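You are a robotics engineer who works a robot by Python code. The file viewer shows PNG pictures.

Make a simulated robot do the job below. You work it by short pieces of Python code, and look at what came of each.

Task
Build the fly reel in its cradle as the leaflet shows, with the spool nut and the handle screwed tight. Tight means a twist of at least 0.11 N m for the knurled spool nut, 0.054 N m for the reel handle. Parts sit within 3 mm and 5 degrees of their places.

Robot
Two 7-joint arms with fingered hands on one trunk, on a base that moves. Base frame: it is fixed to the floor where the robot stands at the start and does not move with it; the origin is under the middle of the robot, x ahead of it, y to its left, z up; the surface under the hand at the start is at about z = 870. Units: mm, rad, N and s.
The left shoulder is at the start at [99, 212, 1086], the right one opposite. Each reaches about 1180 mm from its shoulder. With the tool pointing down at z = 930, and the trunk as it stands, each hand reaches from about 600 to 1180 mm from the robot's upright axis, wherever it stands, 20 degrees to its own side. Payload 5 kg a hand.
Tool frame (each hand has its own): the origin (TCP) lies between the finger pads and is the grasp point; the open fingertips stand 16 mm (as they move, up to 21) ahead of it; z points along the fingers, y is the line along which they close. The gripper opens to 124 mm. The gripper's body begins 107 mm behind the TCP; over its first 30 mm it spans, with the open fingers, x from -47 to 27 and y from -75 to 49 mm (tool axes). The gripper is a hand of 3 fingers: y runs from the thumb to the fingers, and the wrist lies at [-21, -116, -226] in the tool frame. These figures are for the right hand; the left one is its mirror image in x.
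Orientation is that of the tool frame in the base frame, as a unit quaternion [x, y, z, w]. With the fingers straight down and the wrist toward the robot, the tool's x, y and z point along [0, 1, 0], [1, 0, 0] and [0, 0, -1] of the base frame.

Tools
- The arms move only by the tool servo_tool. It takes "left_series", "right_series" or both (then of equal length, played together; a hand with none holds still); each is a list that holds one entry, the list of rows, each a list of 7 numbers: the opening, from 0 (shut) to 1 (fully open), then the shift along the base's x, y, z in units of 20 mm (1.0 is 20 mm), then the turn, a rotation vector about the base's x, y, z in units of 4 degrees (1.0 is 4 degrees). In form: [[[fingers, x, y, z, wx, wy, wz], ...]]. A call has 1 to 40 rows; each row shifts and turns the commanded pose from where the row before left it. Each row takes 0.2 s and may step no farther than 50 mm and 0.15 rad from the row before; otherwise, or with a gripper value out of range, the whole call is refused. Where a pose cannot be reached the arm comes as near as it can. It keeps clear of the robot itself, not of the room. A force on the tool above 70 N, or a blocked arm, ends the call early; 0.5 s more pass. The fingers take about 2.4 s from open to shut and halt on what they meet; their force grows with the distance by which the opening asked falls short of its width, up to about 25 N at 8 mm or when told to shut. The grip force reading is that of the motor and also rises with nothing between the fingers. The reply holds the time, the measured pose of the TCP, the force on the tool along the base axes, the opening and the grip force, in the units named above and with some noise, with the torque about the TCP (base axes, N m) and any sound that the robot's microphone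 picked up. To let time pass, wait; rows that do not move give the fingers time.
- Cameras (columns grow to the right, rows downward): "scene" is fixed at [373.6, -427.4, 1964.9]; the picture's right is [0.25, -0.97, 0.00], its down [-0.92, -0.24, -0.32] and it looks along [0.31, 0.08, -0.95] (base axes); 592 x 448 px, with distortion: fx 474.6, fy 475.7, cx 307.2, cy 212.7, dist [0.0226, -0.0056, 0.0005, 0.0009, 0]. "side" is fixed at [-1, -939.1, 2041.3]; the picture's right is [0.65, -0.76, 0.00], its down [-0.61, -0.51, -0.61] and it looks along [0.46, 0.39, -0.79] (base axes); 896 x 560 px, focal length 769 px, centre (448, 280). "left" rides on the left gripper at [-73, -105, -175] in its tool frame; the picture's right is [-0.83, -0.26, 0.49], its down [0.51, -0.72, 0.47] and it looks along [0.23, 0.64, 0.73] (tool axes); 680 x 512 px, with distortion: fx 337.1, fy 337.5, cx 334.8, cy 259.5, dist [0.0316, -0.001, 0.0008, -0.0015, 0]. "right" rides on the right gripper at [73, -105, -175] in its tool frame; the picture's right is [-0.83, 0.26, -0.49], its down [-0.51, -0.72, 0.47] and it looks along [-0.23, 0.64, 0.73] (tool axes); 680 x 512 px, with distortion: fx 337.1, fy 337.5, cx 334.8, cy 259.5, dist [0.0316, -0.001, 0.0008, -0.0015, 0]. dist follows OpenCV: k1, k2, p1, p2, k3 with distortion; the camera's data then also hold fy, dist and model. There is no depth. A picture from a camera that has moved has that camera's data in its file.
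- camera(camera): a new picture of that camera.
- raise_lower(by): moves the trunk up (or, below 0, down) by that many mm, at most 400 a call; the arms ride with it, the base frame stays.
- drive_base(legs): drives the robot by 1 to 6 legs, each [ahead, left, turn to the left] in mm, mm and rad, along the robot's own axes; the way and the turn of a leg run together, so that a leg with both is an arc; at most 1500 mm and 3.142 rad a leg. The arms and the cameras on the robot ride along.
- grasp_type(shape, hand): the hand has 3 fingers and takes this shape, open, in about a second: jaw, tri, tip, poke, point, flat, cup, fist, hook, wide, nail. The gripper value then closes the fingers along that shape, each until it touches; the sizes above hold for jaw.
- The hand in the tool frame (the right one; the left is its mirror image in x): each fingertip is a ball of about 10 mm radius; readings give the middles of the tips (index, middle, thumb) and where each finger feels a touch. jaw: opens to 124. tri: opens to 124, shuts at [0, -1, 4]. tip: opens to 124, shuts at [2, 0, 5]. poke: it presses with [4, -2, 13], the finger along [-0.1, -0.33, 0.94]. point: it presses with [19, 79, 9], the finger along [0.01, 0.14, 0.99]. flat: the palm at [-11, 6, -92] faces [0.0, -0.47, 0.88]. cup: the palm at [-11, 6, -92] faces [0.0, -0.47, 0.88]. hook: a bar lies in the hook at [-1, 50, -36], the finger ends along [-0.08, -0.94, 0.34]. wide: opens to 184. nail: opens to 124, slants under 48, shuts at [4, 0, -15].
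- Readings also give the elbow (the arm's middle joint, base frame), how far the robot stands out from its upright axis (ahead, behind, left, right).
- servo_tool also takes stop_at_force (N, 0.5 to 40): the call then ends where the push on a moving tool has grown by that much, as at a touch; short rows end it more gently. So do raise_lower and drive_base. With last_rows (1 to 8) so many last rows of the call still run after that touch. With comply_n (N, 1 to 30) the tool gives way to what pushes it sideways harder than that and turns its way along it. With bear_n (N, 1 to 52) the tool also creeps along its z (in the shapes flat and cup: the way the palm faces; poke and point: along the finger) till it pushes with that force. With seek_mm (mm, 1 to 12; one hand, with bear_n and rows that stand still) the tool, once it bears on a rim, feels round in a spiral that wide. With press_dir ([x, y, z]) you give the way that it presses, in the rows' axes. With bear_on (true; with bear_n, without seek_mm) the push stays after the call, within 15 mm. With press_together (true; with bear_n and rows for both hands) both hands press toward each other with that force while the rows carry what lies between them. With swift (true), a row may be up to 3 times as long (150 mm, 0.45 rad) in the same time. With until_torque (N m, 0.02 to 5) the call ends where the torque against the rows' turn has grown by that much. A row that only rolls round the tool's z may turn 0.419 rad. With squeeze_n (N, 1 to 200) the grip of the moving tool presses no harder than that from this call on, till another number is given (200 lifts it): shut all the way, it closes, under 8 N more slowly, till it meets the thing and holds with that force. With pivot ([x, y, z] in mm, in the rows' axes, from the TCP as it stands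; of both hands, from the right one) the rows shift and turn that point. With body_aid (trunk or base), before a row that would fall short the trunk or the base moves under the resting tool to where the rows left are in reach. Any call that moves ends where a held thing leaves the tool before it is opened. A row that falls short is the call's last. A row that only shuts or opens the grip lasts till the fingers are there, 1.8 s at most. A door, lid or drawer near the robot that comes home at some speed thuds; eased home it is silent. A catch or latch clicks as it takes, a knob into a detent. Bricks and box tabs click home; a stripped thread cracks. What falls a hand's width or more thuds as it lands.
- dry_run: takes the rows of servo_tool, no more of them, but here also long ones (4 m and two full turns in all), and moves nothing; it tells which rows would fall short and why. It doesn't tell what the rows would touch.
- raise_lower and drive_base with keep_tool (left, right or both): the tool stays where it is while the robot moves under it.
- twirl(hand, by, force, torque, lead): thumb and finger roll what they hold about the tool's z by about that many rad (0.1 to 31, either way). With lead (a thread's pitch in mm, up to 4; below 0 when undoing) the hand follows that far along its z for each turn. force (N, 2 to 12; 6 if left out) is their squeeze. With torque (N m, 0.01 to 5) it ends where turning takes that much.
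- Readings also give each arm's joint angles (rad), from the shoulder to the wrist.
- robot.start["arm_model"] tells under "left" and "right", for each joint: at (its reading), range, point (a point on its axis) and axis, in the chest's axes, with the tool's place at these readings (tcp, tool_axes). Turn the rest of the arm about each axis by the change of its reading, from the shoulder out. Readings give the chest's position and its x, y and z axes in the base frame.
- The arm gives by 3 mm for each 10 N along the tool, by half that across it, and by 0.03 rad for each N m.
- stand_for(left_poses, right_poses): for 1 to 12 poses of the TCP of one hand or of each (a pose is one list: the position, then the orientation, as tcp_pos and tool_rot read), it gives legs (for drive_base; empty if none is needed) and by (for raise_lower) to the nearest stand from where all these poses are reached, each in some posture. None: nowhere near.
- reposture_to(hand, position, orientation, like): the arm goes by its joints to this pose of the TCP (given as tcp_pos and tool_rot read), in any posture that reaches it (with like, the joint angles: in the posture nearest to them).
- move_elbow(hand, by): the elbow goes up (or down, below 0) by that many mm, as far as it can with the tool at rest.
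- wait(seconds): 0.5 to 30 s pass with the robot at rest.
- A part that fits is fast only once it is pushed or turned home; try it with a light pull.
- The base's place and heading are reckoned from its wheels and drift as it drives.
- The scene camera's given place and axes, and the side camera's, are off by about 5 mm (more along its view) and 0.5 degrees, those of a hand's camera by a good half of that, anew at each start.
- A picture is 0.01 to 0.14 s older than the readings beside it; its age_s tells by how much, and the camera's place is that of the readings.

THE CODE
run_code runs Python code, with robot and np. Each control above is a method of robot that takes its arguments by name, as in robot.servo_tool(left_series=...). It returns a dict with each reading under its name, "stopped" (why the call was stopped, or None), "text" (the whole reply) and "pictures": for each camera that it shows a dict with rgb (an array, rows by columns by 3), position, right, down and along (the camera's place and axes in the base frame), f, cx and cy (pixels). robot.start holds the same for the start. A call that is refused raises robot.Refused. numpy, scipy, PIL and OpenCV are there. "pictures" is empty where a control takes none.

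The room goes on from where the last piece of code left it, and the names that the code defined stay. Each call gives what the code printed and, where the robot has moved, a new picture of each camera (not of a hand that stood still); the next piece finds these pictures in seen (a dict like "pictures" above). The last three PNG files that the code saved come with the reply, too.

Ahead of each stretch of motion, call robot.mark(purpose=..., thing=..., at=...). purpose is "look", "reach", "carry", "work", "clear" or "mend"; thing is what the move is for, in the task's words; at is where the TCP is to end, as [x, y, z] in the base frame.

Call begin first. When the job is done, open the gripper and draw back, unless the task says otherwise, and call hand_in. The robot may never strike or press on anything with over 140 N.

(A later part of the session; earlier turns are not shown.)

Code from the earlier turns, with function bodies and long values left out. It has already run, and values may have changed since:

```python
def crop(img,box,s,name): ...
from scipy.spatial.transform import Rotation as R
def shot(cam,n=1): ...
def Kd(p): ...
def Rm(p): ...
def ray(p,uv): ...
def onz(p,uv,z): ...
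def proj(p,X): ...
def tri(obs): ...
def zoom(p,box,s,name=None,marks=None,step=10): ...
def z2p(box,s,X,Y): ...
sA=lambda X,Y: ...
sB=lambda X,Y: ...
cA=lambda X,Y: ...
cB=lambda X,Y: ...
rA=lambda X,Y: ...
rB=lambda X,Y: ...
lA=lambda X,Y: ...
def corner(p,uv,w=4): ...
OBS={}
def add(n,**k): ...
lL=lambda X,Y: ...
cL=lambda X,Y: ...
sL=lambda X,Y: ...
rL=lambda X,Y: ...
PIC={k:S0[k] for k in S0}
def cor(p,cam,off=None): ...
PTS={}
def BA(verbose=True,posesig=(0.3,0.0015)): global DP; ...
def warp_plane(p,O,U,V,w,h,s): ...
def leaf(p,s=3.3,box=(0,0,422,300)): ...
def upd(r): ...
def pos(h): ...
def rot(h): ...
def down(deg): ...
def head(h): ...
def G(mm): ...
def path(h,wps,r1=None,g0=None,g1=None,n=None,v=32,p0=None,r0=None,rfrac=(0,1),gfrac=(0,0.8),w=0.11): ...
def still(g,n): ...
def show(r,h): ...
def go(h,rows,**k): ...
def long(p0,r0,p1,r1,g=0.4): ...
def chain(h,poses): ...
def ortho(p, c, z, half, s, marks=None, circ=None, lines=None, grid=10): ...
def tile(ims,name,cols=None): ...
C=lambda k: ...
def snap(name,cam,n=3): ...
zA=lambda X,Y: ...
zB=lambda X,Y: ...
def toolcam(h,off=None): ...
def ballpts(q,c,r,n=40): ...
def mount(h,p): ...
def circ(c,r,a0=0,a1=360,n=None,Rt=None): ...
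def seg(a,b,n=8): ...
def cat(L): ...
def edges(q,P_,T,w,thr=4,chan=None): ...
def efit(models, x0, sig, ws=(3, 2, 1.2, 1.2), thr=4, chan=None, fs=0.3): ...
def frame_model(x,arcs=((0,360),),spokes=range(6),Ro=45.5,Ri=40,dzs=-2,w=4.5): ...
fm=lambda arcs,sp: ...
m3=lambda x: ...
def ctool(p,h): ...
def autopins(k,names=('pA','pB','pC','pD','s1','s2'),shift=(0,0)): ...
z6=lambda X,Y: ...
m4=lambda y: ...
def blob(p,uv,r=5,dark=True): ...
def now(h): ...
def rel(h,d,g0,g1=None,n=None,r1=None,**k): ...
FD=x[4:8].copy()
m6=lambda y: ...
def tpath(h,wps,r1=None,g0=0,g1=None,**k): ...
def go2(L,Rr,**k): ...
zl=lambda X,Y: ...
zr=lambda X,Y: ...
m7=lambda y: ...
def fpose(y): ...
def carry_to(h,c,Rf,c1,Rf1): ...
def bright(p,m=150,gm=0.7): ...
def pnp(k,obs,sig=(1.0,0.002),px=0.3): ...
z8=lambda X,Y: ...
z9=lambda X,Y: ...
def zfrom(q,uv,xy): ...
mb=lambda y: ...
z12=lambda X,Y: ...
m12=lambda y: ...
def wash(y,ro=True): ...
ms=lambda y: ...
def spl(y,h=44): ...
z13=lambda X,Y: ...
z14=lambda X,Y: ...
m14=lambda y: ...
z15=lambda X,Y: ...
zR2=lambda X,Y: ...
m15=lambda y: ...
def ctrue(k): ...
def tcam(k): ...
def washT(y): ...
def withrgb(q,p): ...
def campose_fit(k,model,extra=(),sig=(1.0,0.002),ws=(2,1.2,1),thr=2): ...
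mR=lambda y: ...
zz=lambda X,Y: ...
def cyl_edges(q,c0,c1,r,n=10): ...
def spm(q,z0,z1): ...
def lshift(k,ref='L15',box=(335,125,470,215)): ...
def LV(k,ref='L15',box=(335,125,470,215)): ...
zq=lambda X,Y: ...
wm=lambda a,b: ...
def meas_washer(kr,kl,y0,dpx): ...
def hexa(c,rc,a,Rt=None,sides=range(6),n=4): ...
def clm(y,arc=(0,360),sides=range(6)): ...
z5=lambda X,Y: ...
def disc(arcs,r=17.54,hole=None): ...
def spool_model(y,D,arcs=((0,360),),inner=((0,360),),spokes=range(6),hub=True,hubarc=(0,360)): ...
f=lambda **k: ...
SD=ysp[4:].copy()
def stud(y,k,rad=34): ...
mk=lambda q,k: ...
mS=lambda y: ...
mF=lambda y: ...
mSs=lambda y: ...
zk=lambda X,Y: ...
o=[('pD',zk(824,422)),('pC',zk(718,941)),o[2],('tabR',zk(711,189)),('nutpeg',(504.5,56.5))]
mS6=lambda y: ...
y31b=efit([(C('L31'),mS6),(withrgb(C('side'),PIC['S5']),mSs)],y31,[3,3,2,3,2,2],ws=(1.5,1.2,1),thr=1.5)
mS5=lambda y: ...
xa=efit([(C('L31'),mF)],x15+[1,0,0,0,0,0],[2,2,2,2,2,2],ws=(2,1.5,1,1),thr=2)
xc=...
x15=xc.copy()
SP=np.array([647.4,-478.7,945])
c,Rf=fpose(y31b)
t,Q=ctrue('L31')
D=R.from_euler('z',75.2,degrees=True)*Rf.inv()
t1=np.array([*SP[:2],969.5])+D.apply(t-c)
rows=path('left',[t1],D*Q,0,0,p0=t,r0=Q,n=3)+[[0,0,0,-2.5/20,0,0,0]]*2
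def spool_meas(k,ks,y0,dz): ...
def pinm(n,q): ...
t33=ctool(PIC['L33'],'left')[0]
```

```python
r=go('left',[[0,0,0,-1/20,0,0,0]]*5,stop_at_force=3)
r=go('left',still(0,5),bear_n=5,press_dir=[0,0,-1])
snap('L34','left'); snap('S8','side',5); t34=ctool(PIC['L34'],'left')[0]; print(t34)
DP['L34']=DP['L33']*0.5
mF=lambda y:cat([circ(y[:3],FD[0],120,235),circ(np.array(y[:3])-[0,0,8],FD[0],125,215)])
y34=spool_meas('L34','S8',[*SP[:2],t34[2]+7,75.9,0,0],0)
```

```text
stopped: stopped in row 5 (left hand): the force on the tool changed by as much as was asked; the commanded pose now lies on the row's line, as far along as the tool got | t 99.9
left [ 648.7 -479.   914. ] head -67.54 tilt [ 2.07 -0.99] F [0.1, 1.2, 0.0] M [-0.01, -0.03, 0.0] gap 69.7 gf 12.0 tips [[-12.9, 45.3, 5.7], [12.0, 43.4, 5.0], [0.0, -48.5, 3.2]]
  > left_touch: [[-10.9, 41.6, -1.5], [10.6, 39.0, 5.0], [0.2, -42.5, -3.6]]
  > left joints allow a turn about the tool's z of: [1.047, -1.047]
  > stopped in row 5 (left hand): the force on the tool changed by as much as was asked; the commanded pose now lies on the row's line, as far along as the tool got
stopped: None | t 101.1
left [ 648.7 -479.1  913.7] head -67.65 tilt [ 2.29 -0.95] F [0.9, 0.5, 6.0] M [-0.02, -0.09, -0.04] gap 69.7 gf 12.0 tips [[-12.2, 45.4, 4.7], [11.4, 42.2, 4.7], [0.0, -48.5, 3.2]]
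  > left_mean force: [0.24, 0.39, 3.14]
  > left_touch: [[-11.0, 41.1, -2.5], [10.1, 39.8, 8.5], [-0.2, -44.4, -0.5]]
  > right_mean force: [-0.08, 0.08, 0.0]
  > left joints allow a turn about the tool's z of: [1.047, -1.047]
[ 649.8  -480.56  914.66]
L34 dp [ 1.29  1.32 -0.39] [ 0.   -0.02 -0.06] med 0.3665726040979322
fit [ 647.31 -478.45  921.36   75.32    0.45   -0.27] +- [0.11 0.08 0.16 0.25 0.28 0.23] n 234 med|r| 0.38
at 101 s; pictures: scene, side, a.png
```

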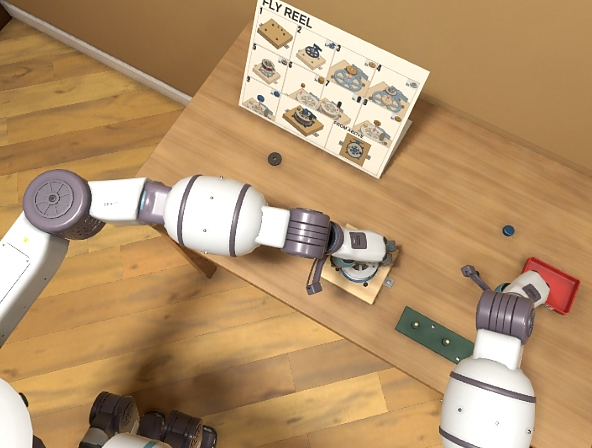

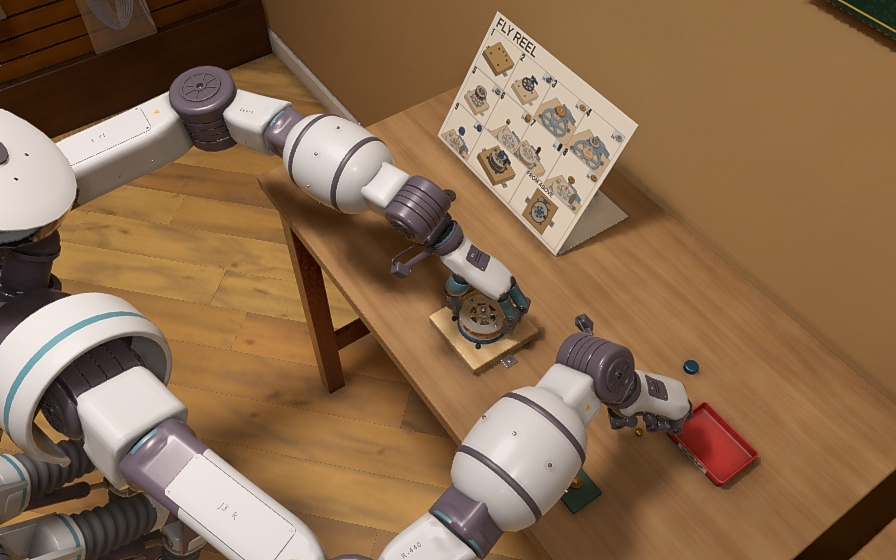

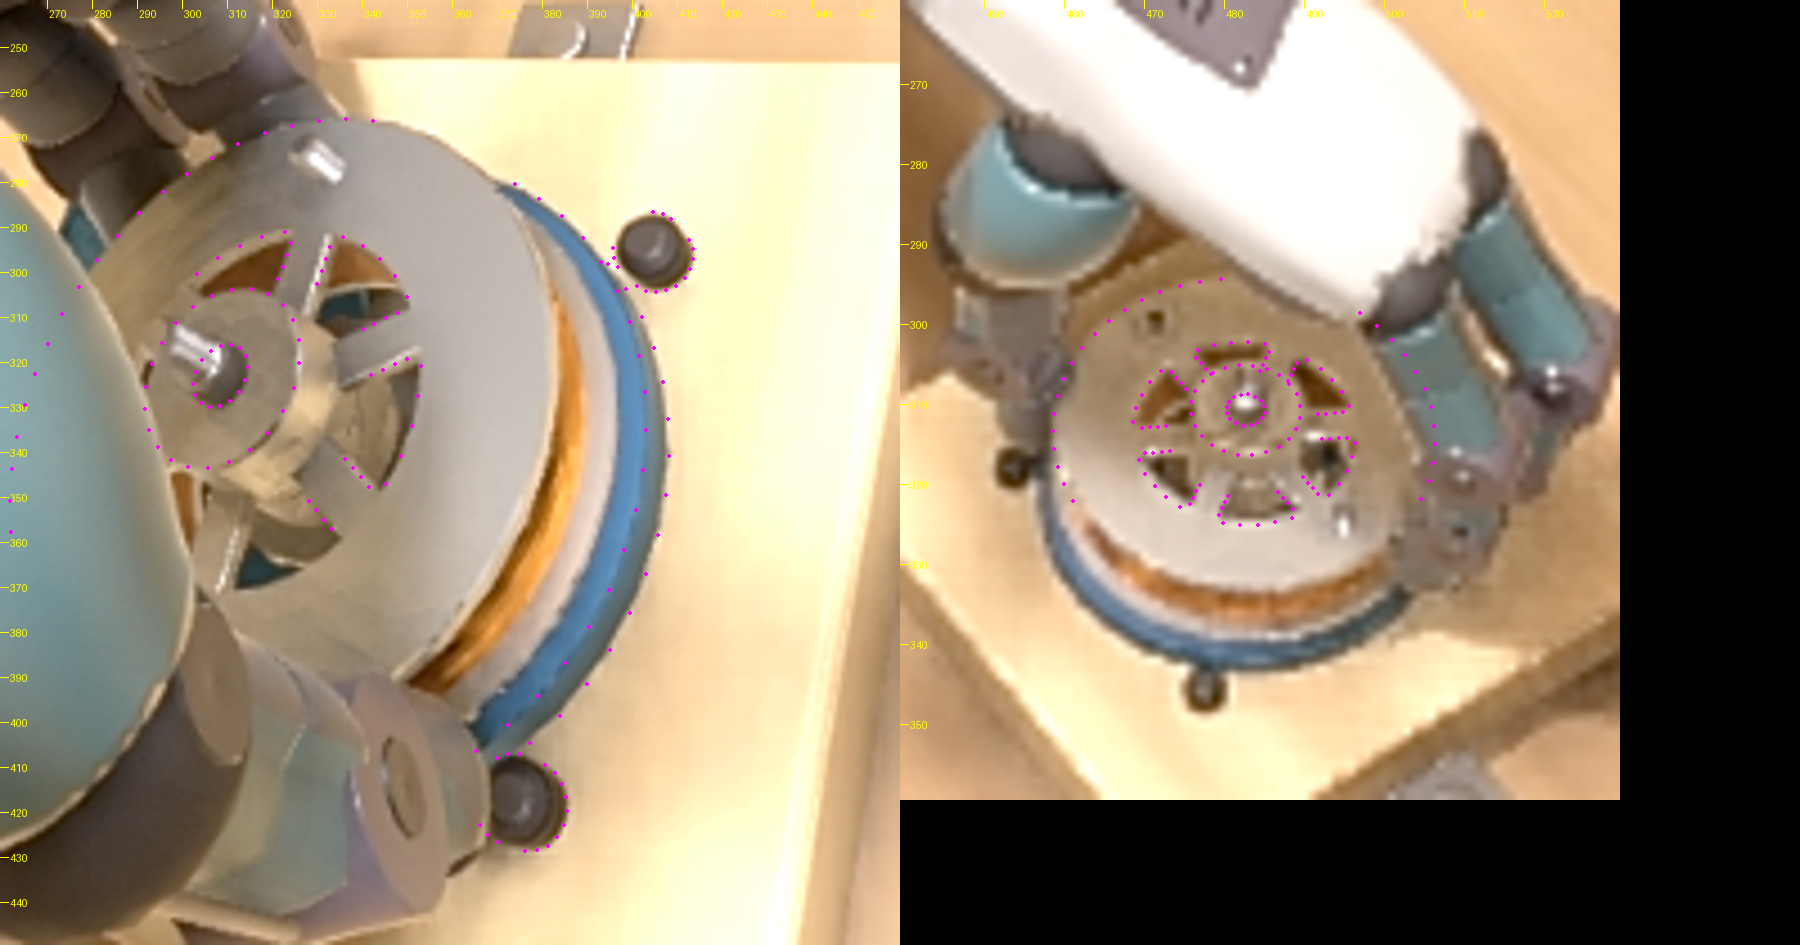

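```python
robot.mark(purpose='clear',thing='spool',at=[795,-312,965])
t,Q=now('left')
rows=[[0,0,0,1.5/20,0,0,0]]+still(G(97),2)
rows+=path('left',[t+[0,0,35],[668,-455,982],[770,-335,985],[795,-312,965]],down(-105),G(97),G(97),p0=t+[0,0,1.5],r0=Q,n=14,rfrac=(0.2,1))
r=go('left',rows)
snap('L35','left',5); snap('S9','side',5); snap('C9','scene',5); print(ctool(PIC['L35'],'left')[0])
zoom(bright(PIC['L35'],200),(310,80,470,230),7,'a.png',marks=[proj(C('L35'),PTS[n]) for n in ['pA','pC','s1','cFR','tabL']])
```

```text
stopped: None | t 106.0
left [ 793.1 -308.7  962.6] head -105.40 tilt [0.03 0.23] F [0.1, 0.1, -0.3] M [-0.03, 0.02, 0.02] gap 97.6 gf 0.1 tips [[-13.4, 56.5, 5.5], [11.9, 57.7, 4.7], [-0.1, -58.6, 3.6]]
  > left joints allow a turn about the tool's z of: [0.524, -2.793]
[ 794.27 -310.04  962.73]
at 106 s; pictures: scene, left, side, a.png
```

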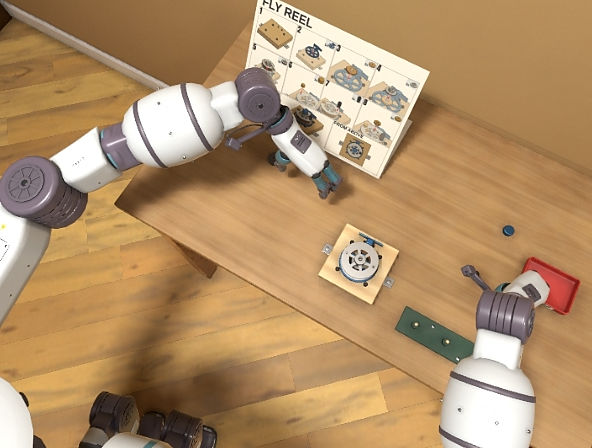

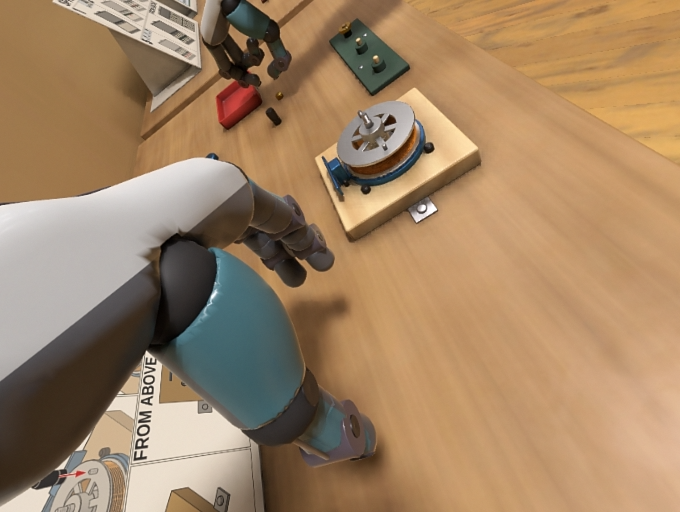

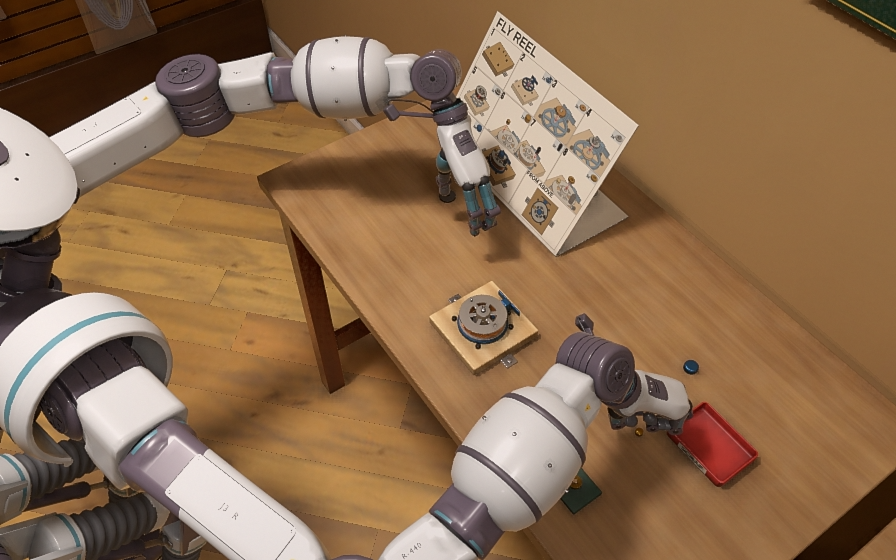

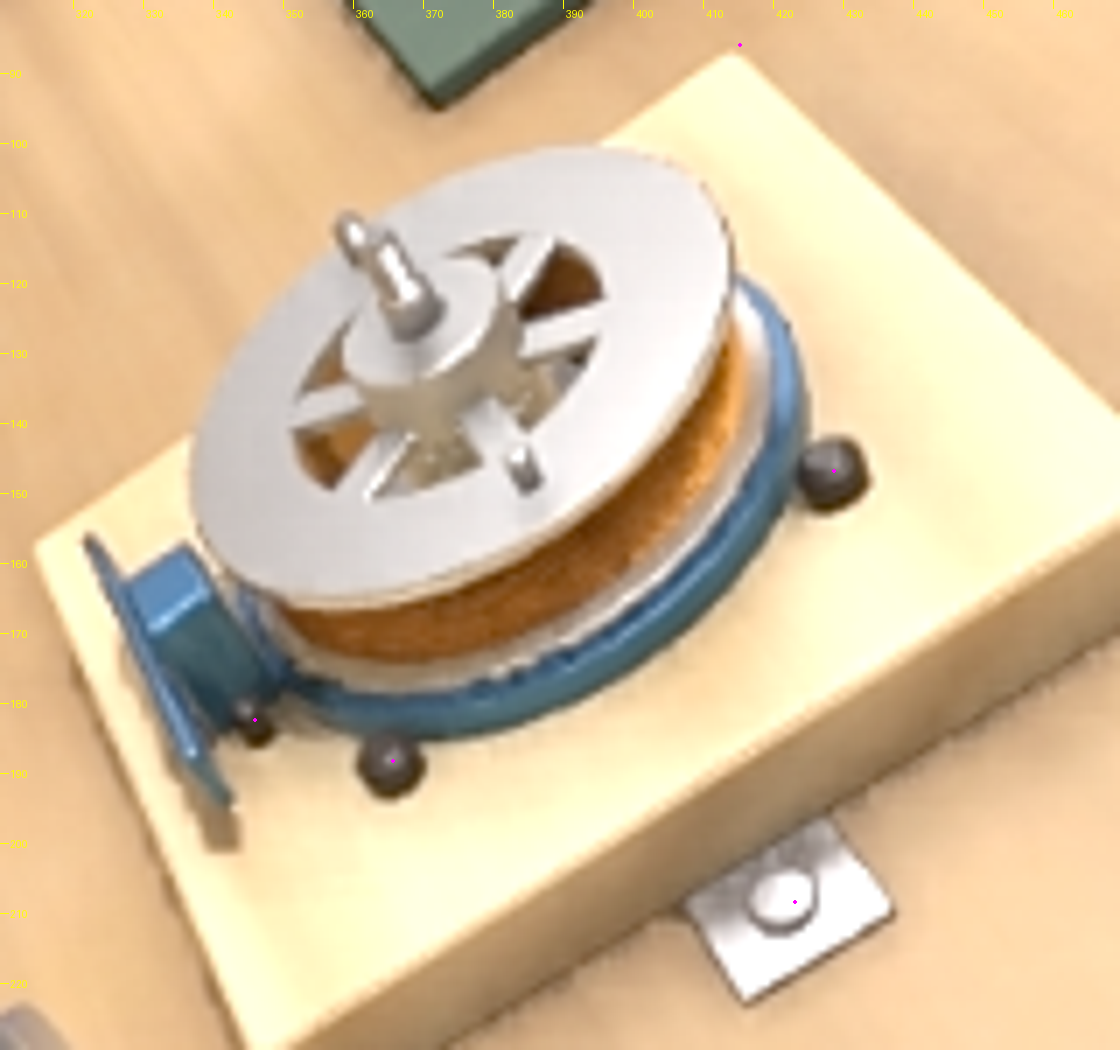

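```python
z35=lambda X,Y:z2p((310,80),7,X,Y)
add('pA',L35=z35(391,765)); add('pC',L35=z35(833,473)); add('s1',L35=z35(253,723)); add('cFR',L35=z35(733,49)); add('cBR',L35=z35(33,548))
add('wt',L35=(279.3,95.6),R18=z2p((270,270),7,290,526),L31=(377,113)); add('cap',R18=blob(PIC['R18'],(221,152),22),L31=o[2][1])
add('pC',L31=zk(718,941)); add('pD',L31=zk(824,422)); add('tabR',L31=zk(711,189))
OBS.pop('tabL')
BA(verbose=['pA','pC','wt','cap'],posesig=(1.0,0.0015))
mSL=lambda y:spool_model(list(y[:6]),SD,arcs=[(-20,-250)],spokes=[0,1,2,4,5])
mSall=lambda y:spool_model(list(y[:6]),SD,arcs=[(-150,80)])
yS=efit([(C('L35'),mSL),(withrgb(C('side'),PIC['S9']),mSall),(withrgb(C('scene'),PIC['C9']),mSall)],[647.3,-478.7,921.8,75.3,0,0],[2,2,2,3,2,2],ws=(1.5,1.2,1),thr=1.5)
q=C('L35')
print('pin base',onz(q,z35(529,484),yS[2]),stud(yS,0),'pin top z',zfrom(q,z35(515,452),stud(yS,0)),'spindle top z',zfrom(q,z35(381,236),yS),'shoulder',zfrom(q,z35(409,296),yS))
tile([zoom(bright(PIC['L35'],220),(325,90,435,190),9,marks=[proj(q,mSL(yS)[0]),proj(q,[stud(yS,k)+[0,0,h] for k in(0,1) for h in(0,3,6,9)])])],'a.png')
q=C('R18'); W0=PTS['wt']
def cylm(q):
    def fn(y):
        v=q['position']-y[:3];a=np.degrees(np.arctan2(v[1],v[0]))
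        return cat([circ([y[0],y[1],y[2]],y[3],a+100,a+260,n=12),circ([y[0],y[1],y[4]],y[3],a-80,a+80,n=12)])
    return (q,fn)
yw_=efit([cylm(C(k)) for k in ['R18','R2','R1','L31','L13','L12']],[W0[0],W0[1],W0[2]+3.5,6.5,W0[2]-3.5],[2,2,2,1,2],ws=(2,1.2,1),thr=2)
tile([zoom(bright(PIC[k],220),(*(proj(C(k),W0)[0]-20),*(proj(C(k),W0)[0]+20)),12,marks=[proj(C(k),cylm(C(k))[1](yw_)[0])]) for k in ['R18','R2','R1','L31','L13','L12']],'b.png',3)
ortho(C('scene'),(680,-820),880,110,4,marks=[W0,PTS['htop'],PTS['cap']],grid=20).save('c.png')
```

```text
side rms 0.22 []
scene rms 0.26 [('spin', array([-0.4, -1.4]))]
right rms 0.23 []
L1 rms 0.22 []
L2 rms 0.2 []
L4 rms 0.06 []
L12 rms 0.53 [('cFL', array([-1.1, -0.1])), ('cFR', array([ 0.4, -2. ]))]
L15 rms 0.25 []
R6 rms 0.28 []
L35 rms 0.24 []
L7 rms 0.38 []
L14 rms 0.14 []
L13 rms 0.29 [('scr1', array([ 0.9, -0. ]))]
L31 rms 0.31 []
left rms 0.11 []
R1 rms 0.1 []
R2 rms 0.15 []
R18 rms 0.09 []
scene [ 1.32 -3.19 -8.49] [ 0.31 -0.08  0.13] +- [2.6  3.09 2.47] [0.16 0.13 0.08]
side [-0.64 -1.37  5.15] [0.21 0.3  0.31] +- [2.65 2.71 2.68] [0.11 0.11 0.09]
left [ 5.29 -0.66  2.91] [0.07 0.31 0.02] +- [1.3  1.22 1.72] [0.1  0.09 0.07]
right [ 0.68 -2.41  0.88] [ 0.01  0.17 -0.05] +- [1.27 1.3  1.78] [0.11 0.12 0.1 ]
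pA [ 691.66 -452.94  894.82] [0.64 0.64 2.29]
pC [ 621.05 -434.13  894.84] [0.66 0.63 2.28]
cap [ 818.95 -811.17  875.22] [1.1  1.12 2.49]
wt [ 652.14 -806.82  874.81] [0.91 1.07 2.46]
fit [ 647.55 -478.53  921.52   75.51   -0.23    0.14] +- [0.05 0.07 0.06 0.2  0.15 0.16] n 455 med|r| 0.17
pin base [ 656.08 -445.91  921.52] [ 656.05 -445.61  921.52] pin top z 927.5325189071094 spindle top z 944.800430195099 shoulder 934.4361936951713
fit [ 652.26 -806.58  878.57    6.15  870.83] +- [0.07 0.12 0.16 0.07 0.15] n 143 med|r| 0.11
at 106 s; pictures: a.png, b.png, c.png
```

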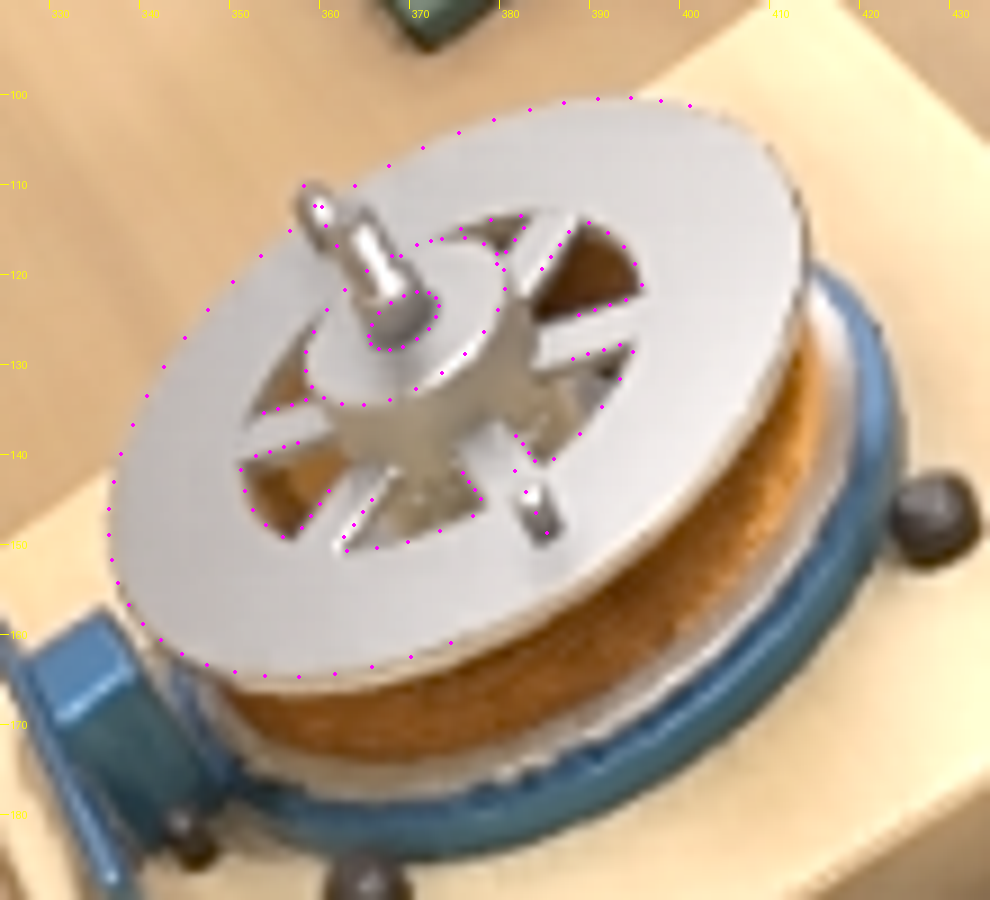

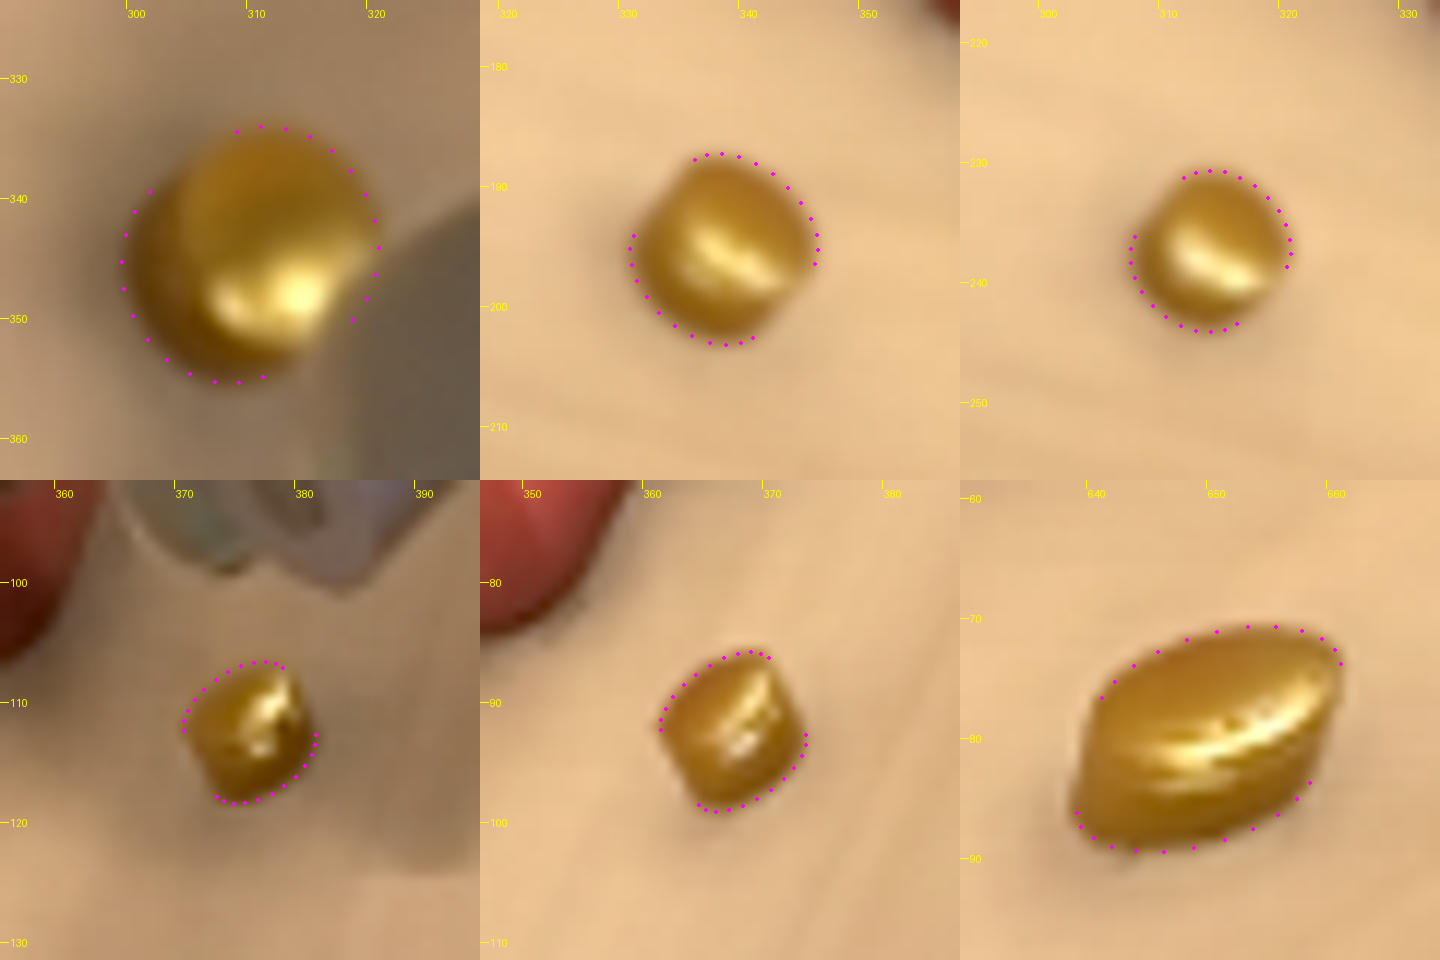

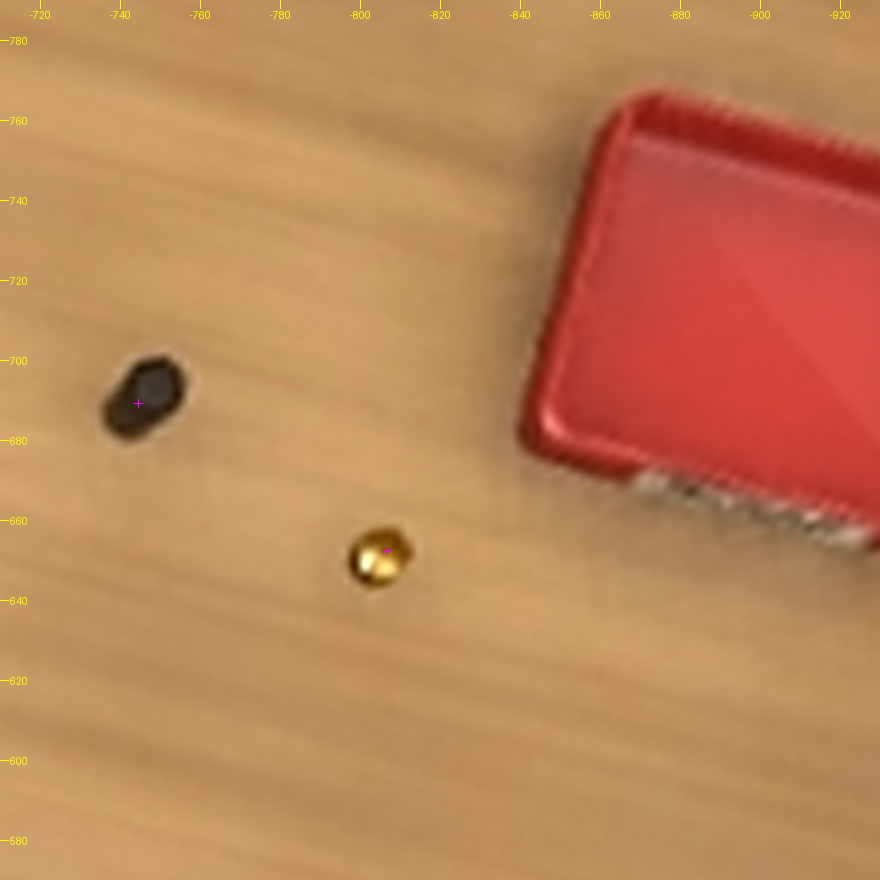

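```python
robot.mark(purpose='reach',thing='counterweight',at=[653.4,-810.7,867])
GC=np.array([3.9,-1.8,0]); Q1=down(-12); t1=np.array([*yw_[:2],875.5])-Q1.apply(GC)
t,Q=ctrue('R18')
g=G(22)
r=go('right',path('right',[[t1[0],t1[1],892],t1],Q1,G(24),g,p0=t,r0=Q,n=10,rfrac=(0,0.62)))
snap('R19','right'); 
q=C('R19'); pnp('R19',[('cap',blob(PIC['R19'],proj(q,PTS['cap'])[0],22))])
q=C('R19'); fnw=cylm(q)[1]
def wfit(k,y0,ws=(3,2,1.2,1)):
    q=C(k); v=q['position']-y0[:3];a=np.degrees(np.arctan2(v[1],v[0]))
    fn=lambda y:cat([circ([y[0],y[1],y0[2]],6.15,a+100,a+260,n=12),circ([y[0],y[1],y0[2]-7.7],6.15,a-80,a+10,n=8)])
    y=efit([(q,fn)],y0[:2],[3,3],ws=ws,thr=2); return y,fn
y19,fn=wfit('R19',yw_)
t,Q=ctrue('R19'); print(t,Q.inv().apply(np.r_[y19,yw_[2]]-t))
zoom(bright(PIC['R19'],200),(290,270,390,380),8,'a.png',marks=[proj(q,fn(y19)[0])])
```

```text
stopped: None | t 108.3
right [ 654.7 -812.6  874.5] head -12.02 tilt [ 0.07 -0.09] F [0.3, 0.9, 0.2] M [-0.03, 0.01, 0.05] gap 23.0 gf 0.0 tips [[5.1, 21.5, -13.3], [-13.4, -4.2, -56.4], [3.3, -20.9, -16.6]]
  > right joints allow a turn about the tool's z of: [3.142, -1.745]
R19 dp [-0.04  0.58  0.16] [-0.04 -0.    0.  ] res [-0.  0.]
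fit [ 652.81 -806.4 ] +- [0.08 0.08] n 20 med|r| 0.04
[ 654.11 -811.31  875.47] [ 4.52 -2.3  -3.11]
at 108 s; pictures: scene, right, side, a.png
```

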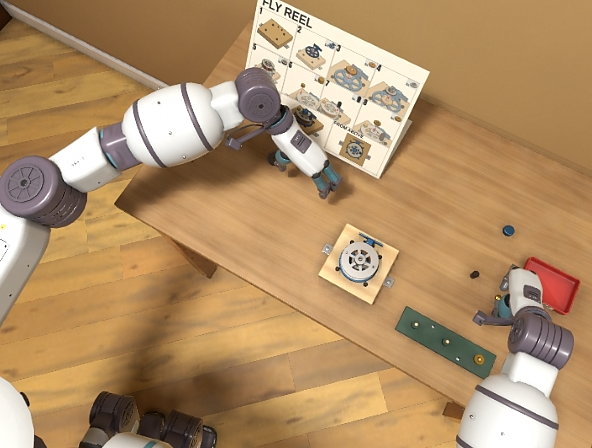

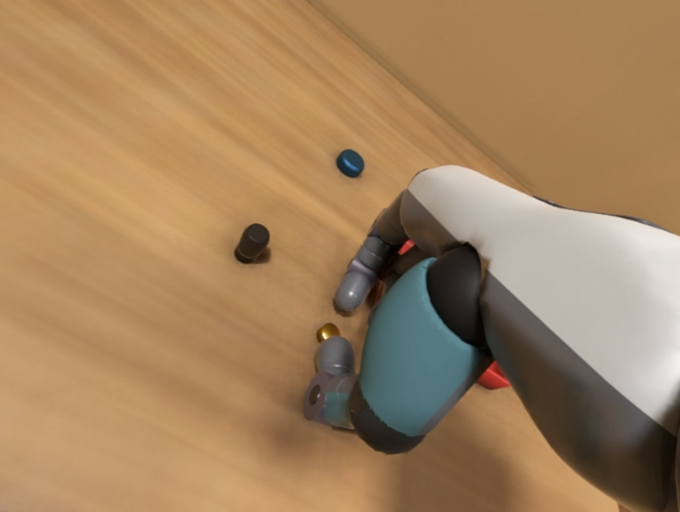

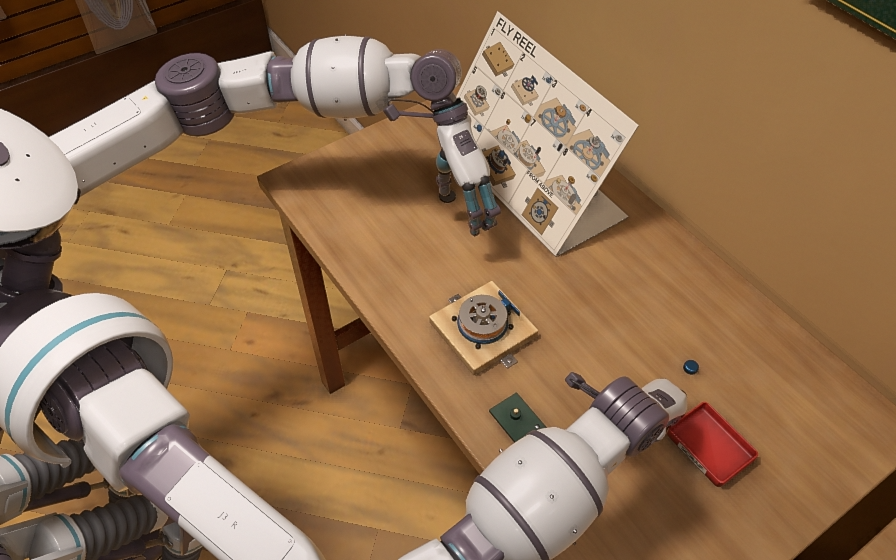

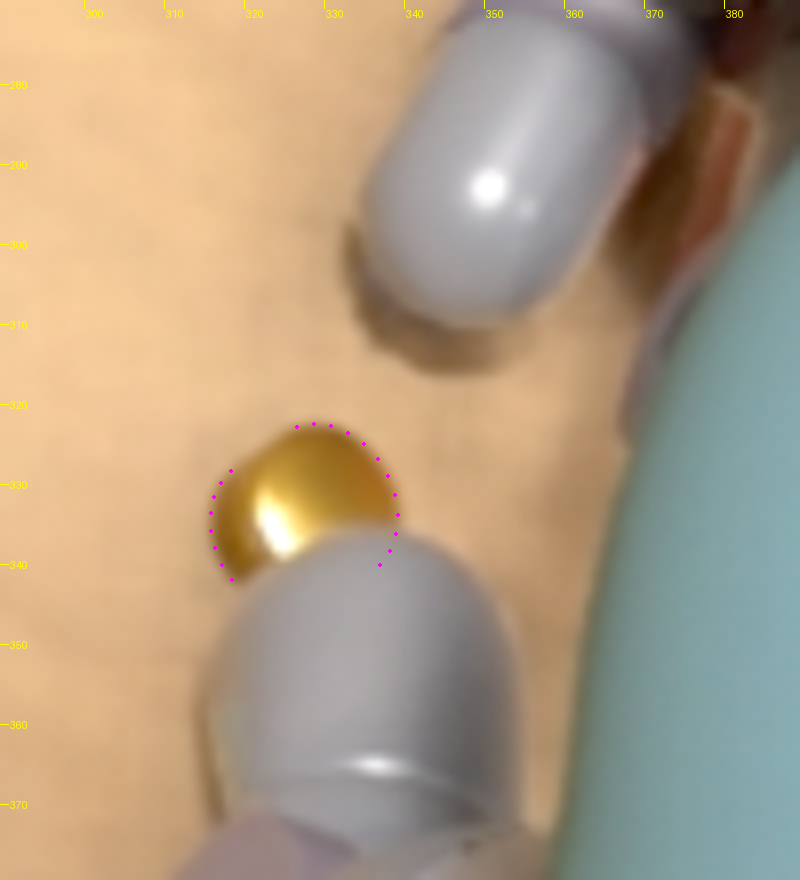

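```python
r=go('right',[[g,0,0,-3/20,0,0,0]]*2+[[g,0,0,-1.5/20,0,0,0]]*4,stop_at_force=2.5)
r=go('right',still(0,3),bear_n=2,squeeze_n=6)
snap('R20','right')
zoom(bright(PIC['R20'],200),(290,270,390,380),8,'a.png')
```

```text
stopped: stopped in row 6 (right hand): the force on the tool changed by as much as was asked; the commanded pose now lies on the row's line, as far along as the tool got | t 110.0
right [ 654.5 -812.4  865.5] head -12.02 tilt [ 0.07 -0.09] F [0.1, 0.3, 0.1] M [0.0, 0.01, 0.03] gap 23.3 gf 0.1 tips [[4.3, 20.8, -14.9], [-12.7, -4.7, -55.7], [3.3, -20.9, -16.6]]
  > right joints allow a turn about the tool's z of: [3.316, -1.745]
  > stopped in row 6 (right hand): the force on the tool changed by as much as was asked; the commanded pose now lies on the row's line, as far along as the tool got
stopped: None | t 112.0
right [ 654.5 -812.2  865.4] head -12.02 tilt [ 0.07 -0.09] F [-0.7, -0.1, 2.8] M [-0.02, -0.01, 0.04] gap 7.9 gf 5.2 tips [[5.9, 11.4, -15.3], [-12.0, -5.0, -66.1], [3.3, -15.1, -17.6]]
  > left_mean force: [-0.33, 0.02, -0.03]
  > right_mean force: [-0.42, 0.2, 2.26]
  > right_touch: [[5.3, 5.4, -12.4], -, [3.6, -8.1, -13.1]]
  > right joints allow a turn about the tool's z of: [3.316, -1.745]
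at 112 s; pictures: scene, right, side, a.png
```

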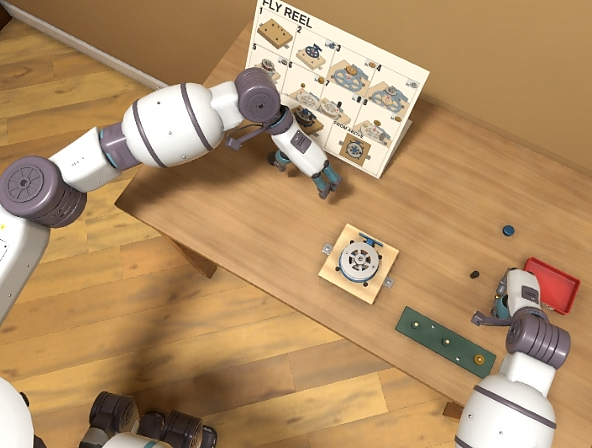

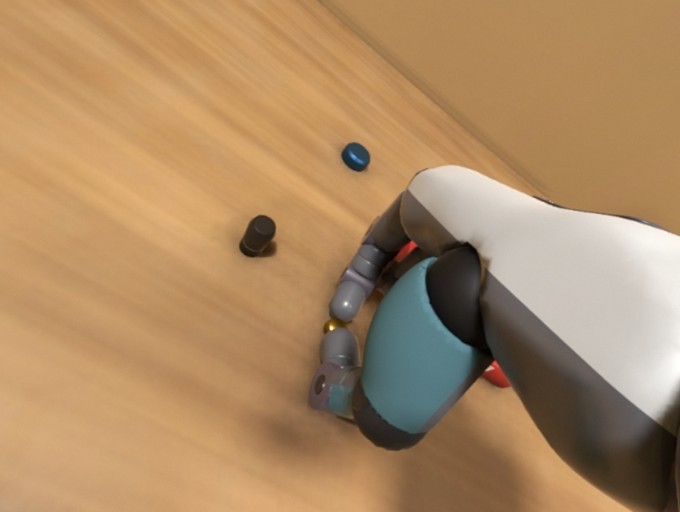

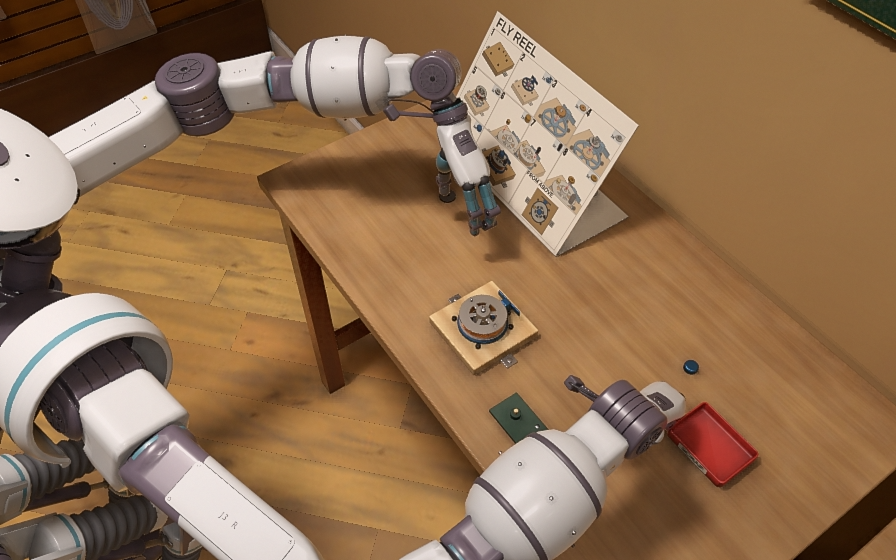

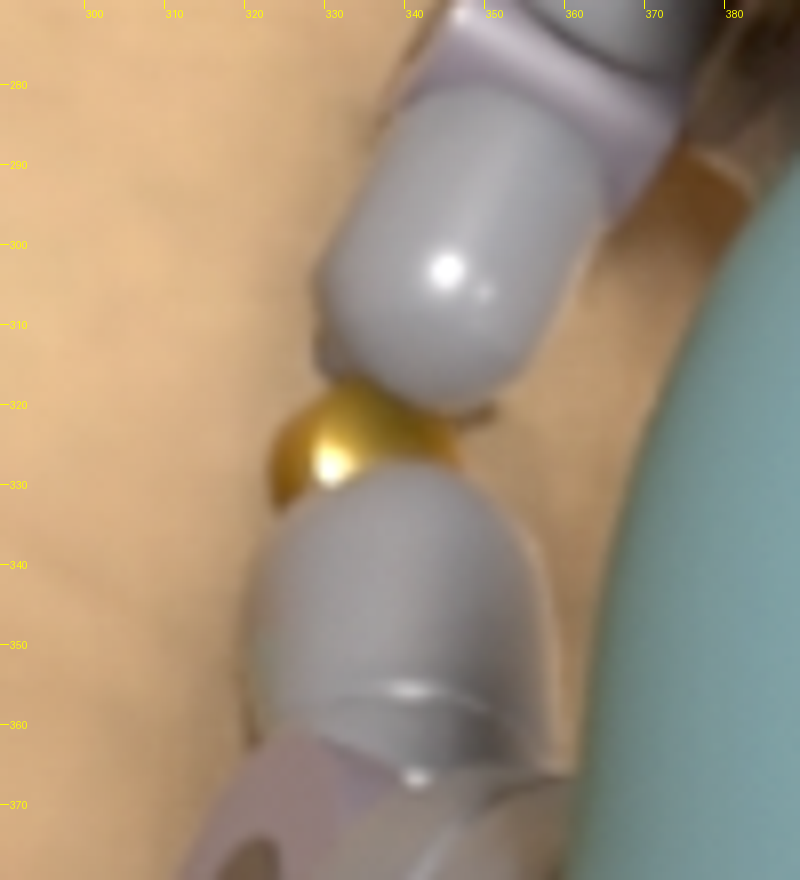

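```python
PIN=np.array([656.06,-445.75,927.5]); WT=np.array([4.4,-1.4,-5.0])
Q1=down(-15); t1=PIN+[0,0,5]-Q1.apply(WT)
robot.mark(purpose='carry',thing='counterweight',at=[float(t1[0]),float(t1[1]),916.5])
t,Q=now('right')
rows=[[0,0,0,d/20,0,0,0] for d in (4,7,10)]+path('right',[t+[0,15,55],[655,-600,962],[656,-480,962],t1+[0,0,17]],Q1,0,0,p0=t+[0,0,21],r0=Q,n=15)+[[0,0,0,-d/20,0,0,0] for d in (8,6,3)]
d=robot.dry_run(right_series=[rows]); print(d['text'])
if 'every row' in d['text']:
    r=go('right',rows)
    snap('R21','right'); snap('L36','left'); snap('S10','side',4); print(ctool(PIC['R21'],'right')[0],t1)
    tile([zoom(bright(PIC['R21'],200),(270,270,400,410),6.5),zoom(bright(PIC['L36'],200),(345,100,425,180),11)],'a.png')
```

```text
every row is in reach
right fingertips at the last pose, as now bent (base frame): [[669.0, -448.0, 940.0], [648.0, -461.0, 992.0], [641.0, -444.0, 942.0]]
stopped: None | t 116.6
right [ 655.9 -451.7  925.1] head -14.95 tilt [-0.21  0.27] F [0.0, 0.3, 0.1] M [0.0, 0.0, 0.02] gap 5.0 gf 5.7 tips [[6.6, 10.7, -14.7], [-11.8, -3.9, -70.6], [3.3, -15.1, -17.6]]
  > right_touch: [[5.8, 4.3, -7.6], -, [2.6, -7.9, -8.5]]
  > right joints allow a turn about the tool's z of: [2.443, -3.84]
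[ 655.15 -448.45  925.41] [ 656.27 -450.36  927.5 ]
at 117 s; pictures: scene, right, side, a.png
```

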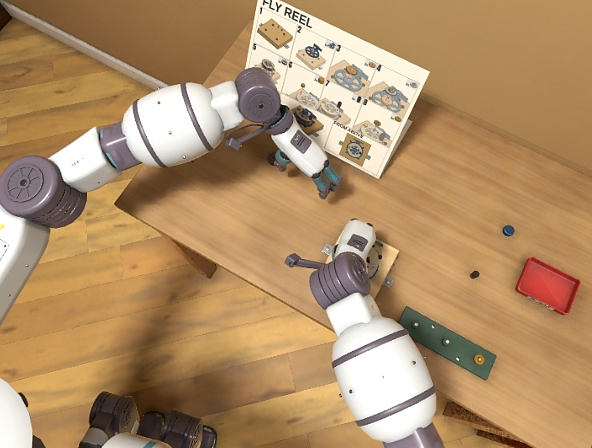

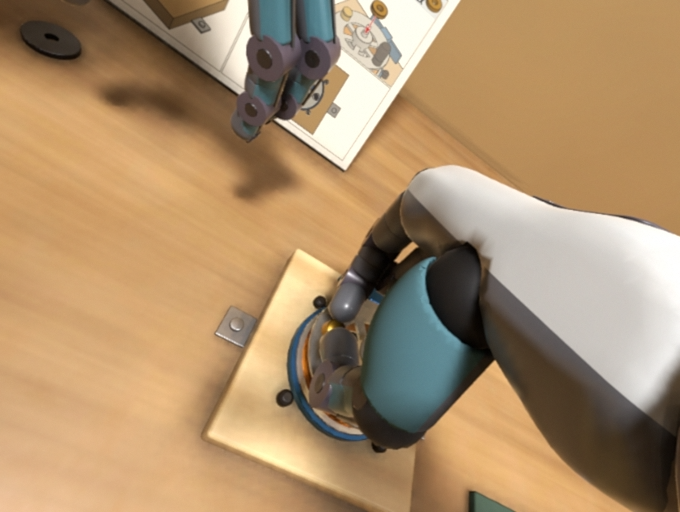

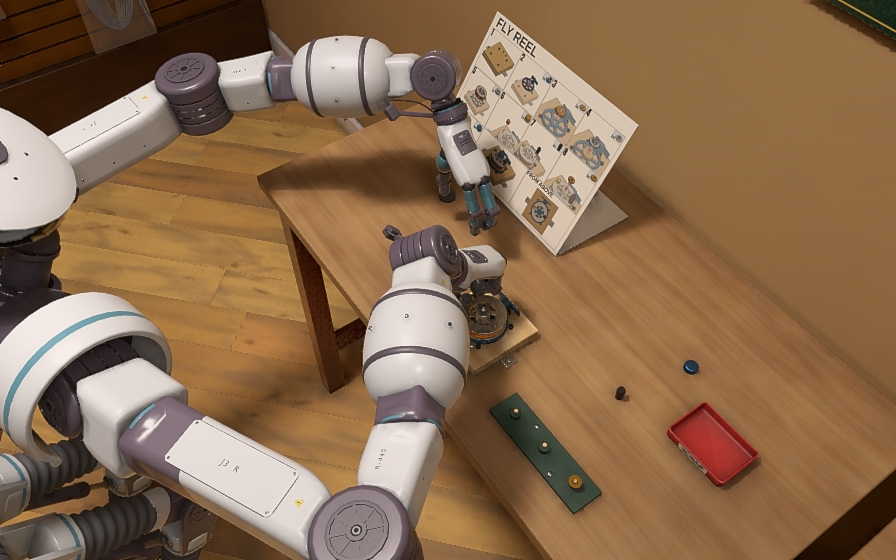

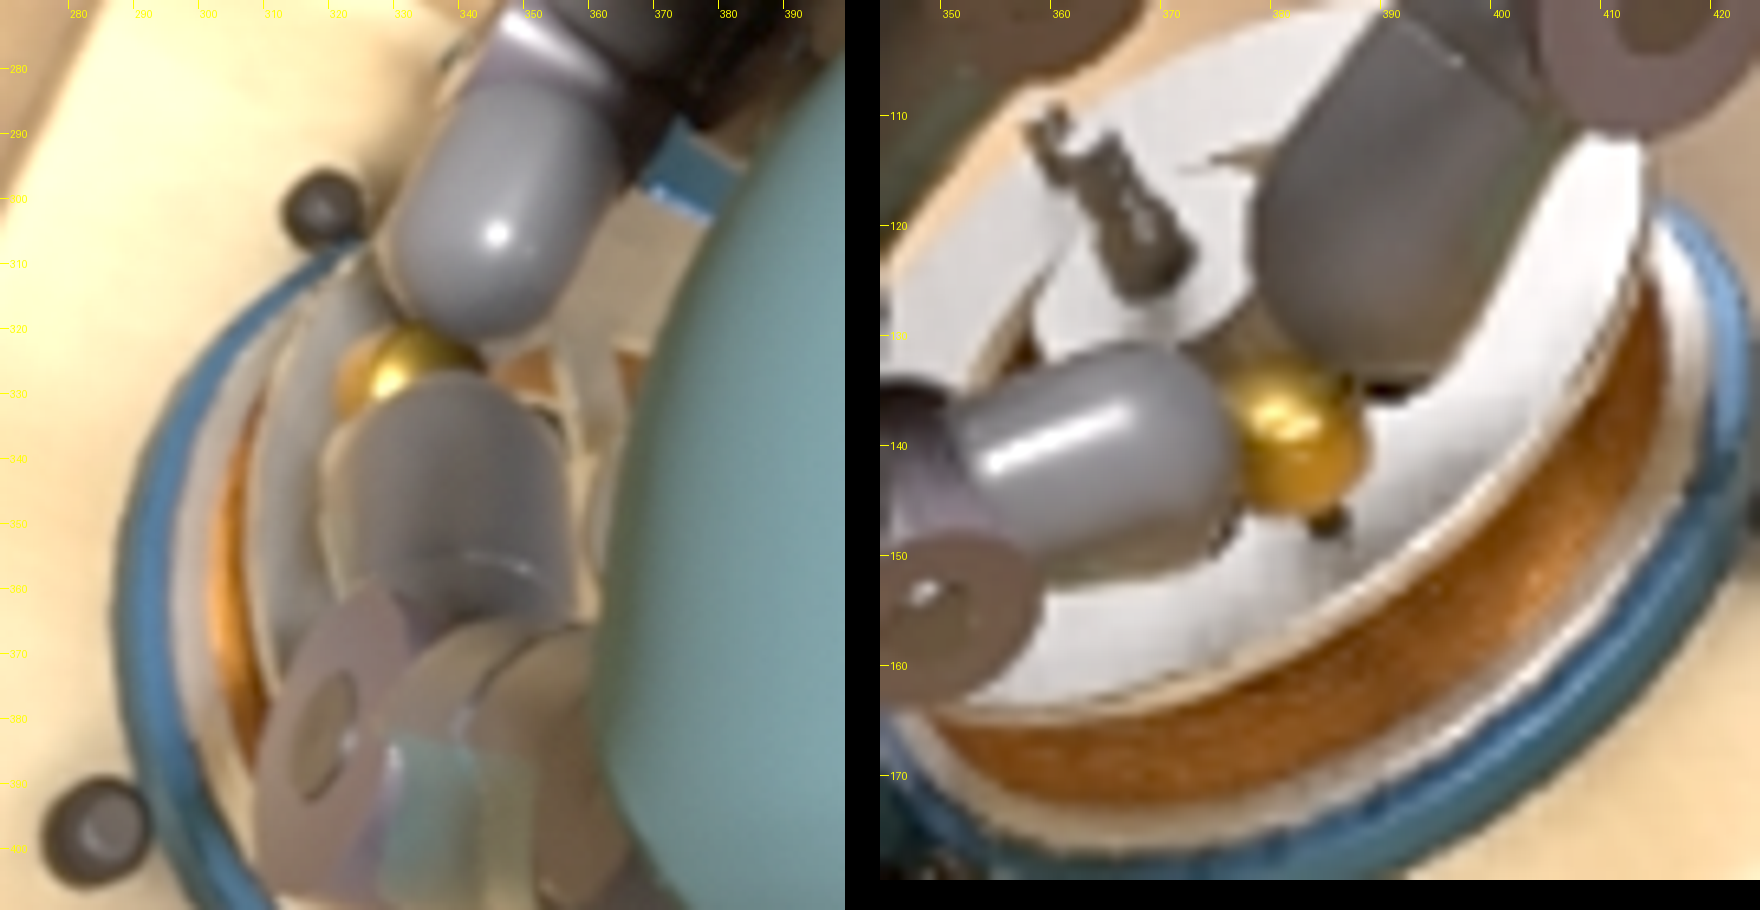

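```python
print(PIN, yS)
zoom(PIC['R21'],(290,285,380,365),10,'z1.png')
zoom(PIC['L36'],(350,110,420,175),12,'z2.png')
```

```text
<lambda> (k)
[ 656.06 -445.75  927.5 ] [ 647.55 -478.53  921.52   75.51   -0.23    0.14]
at 117 s; pictures: z1.png, z2.png
```

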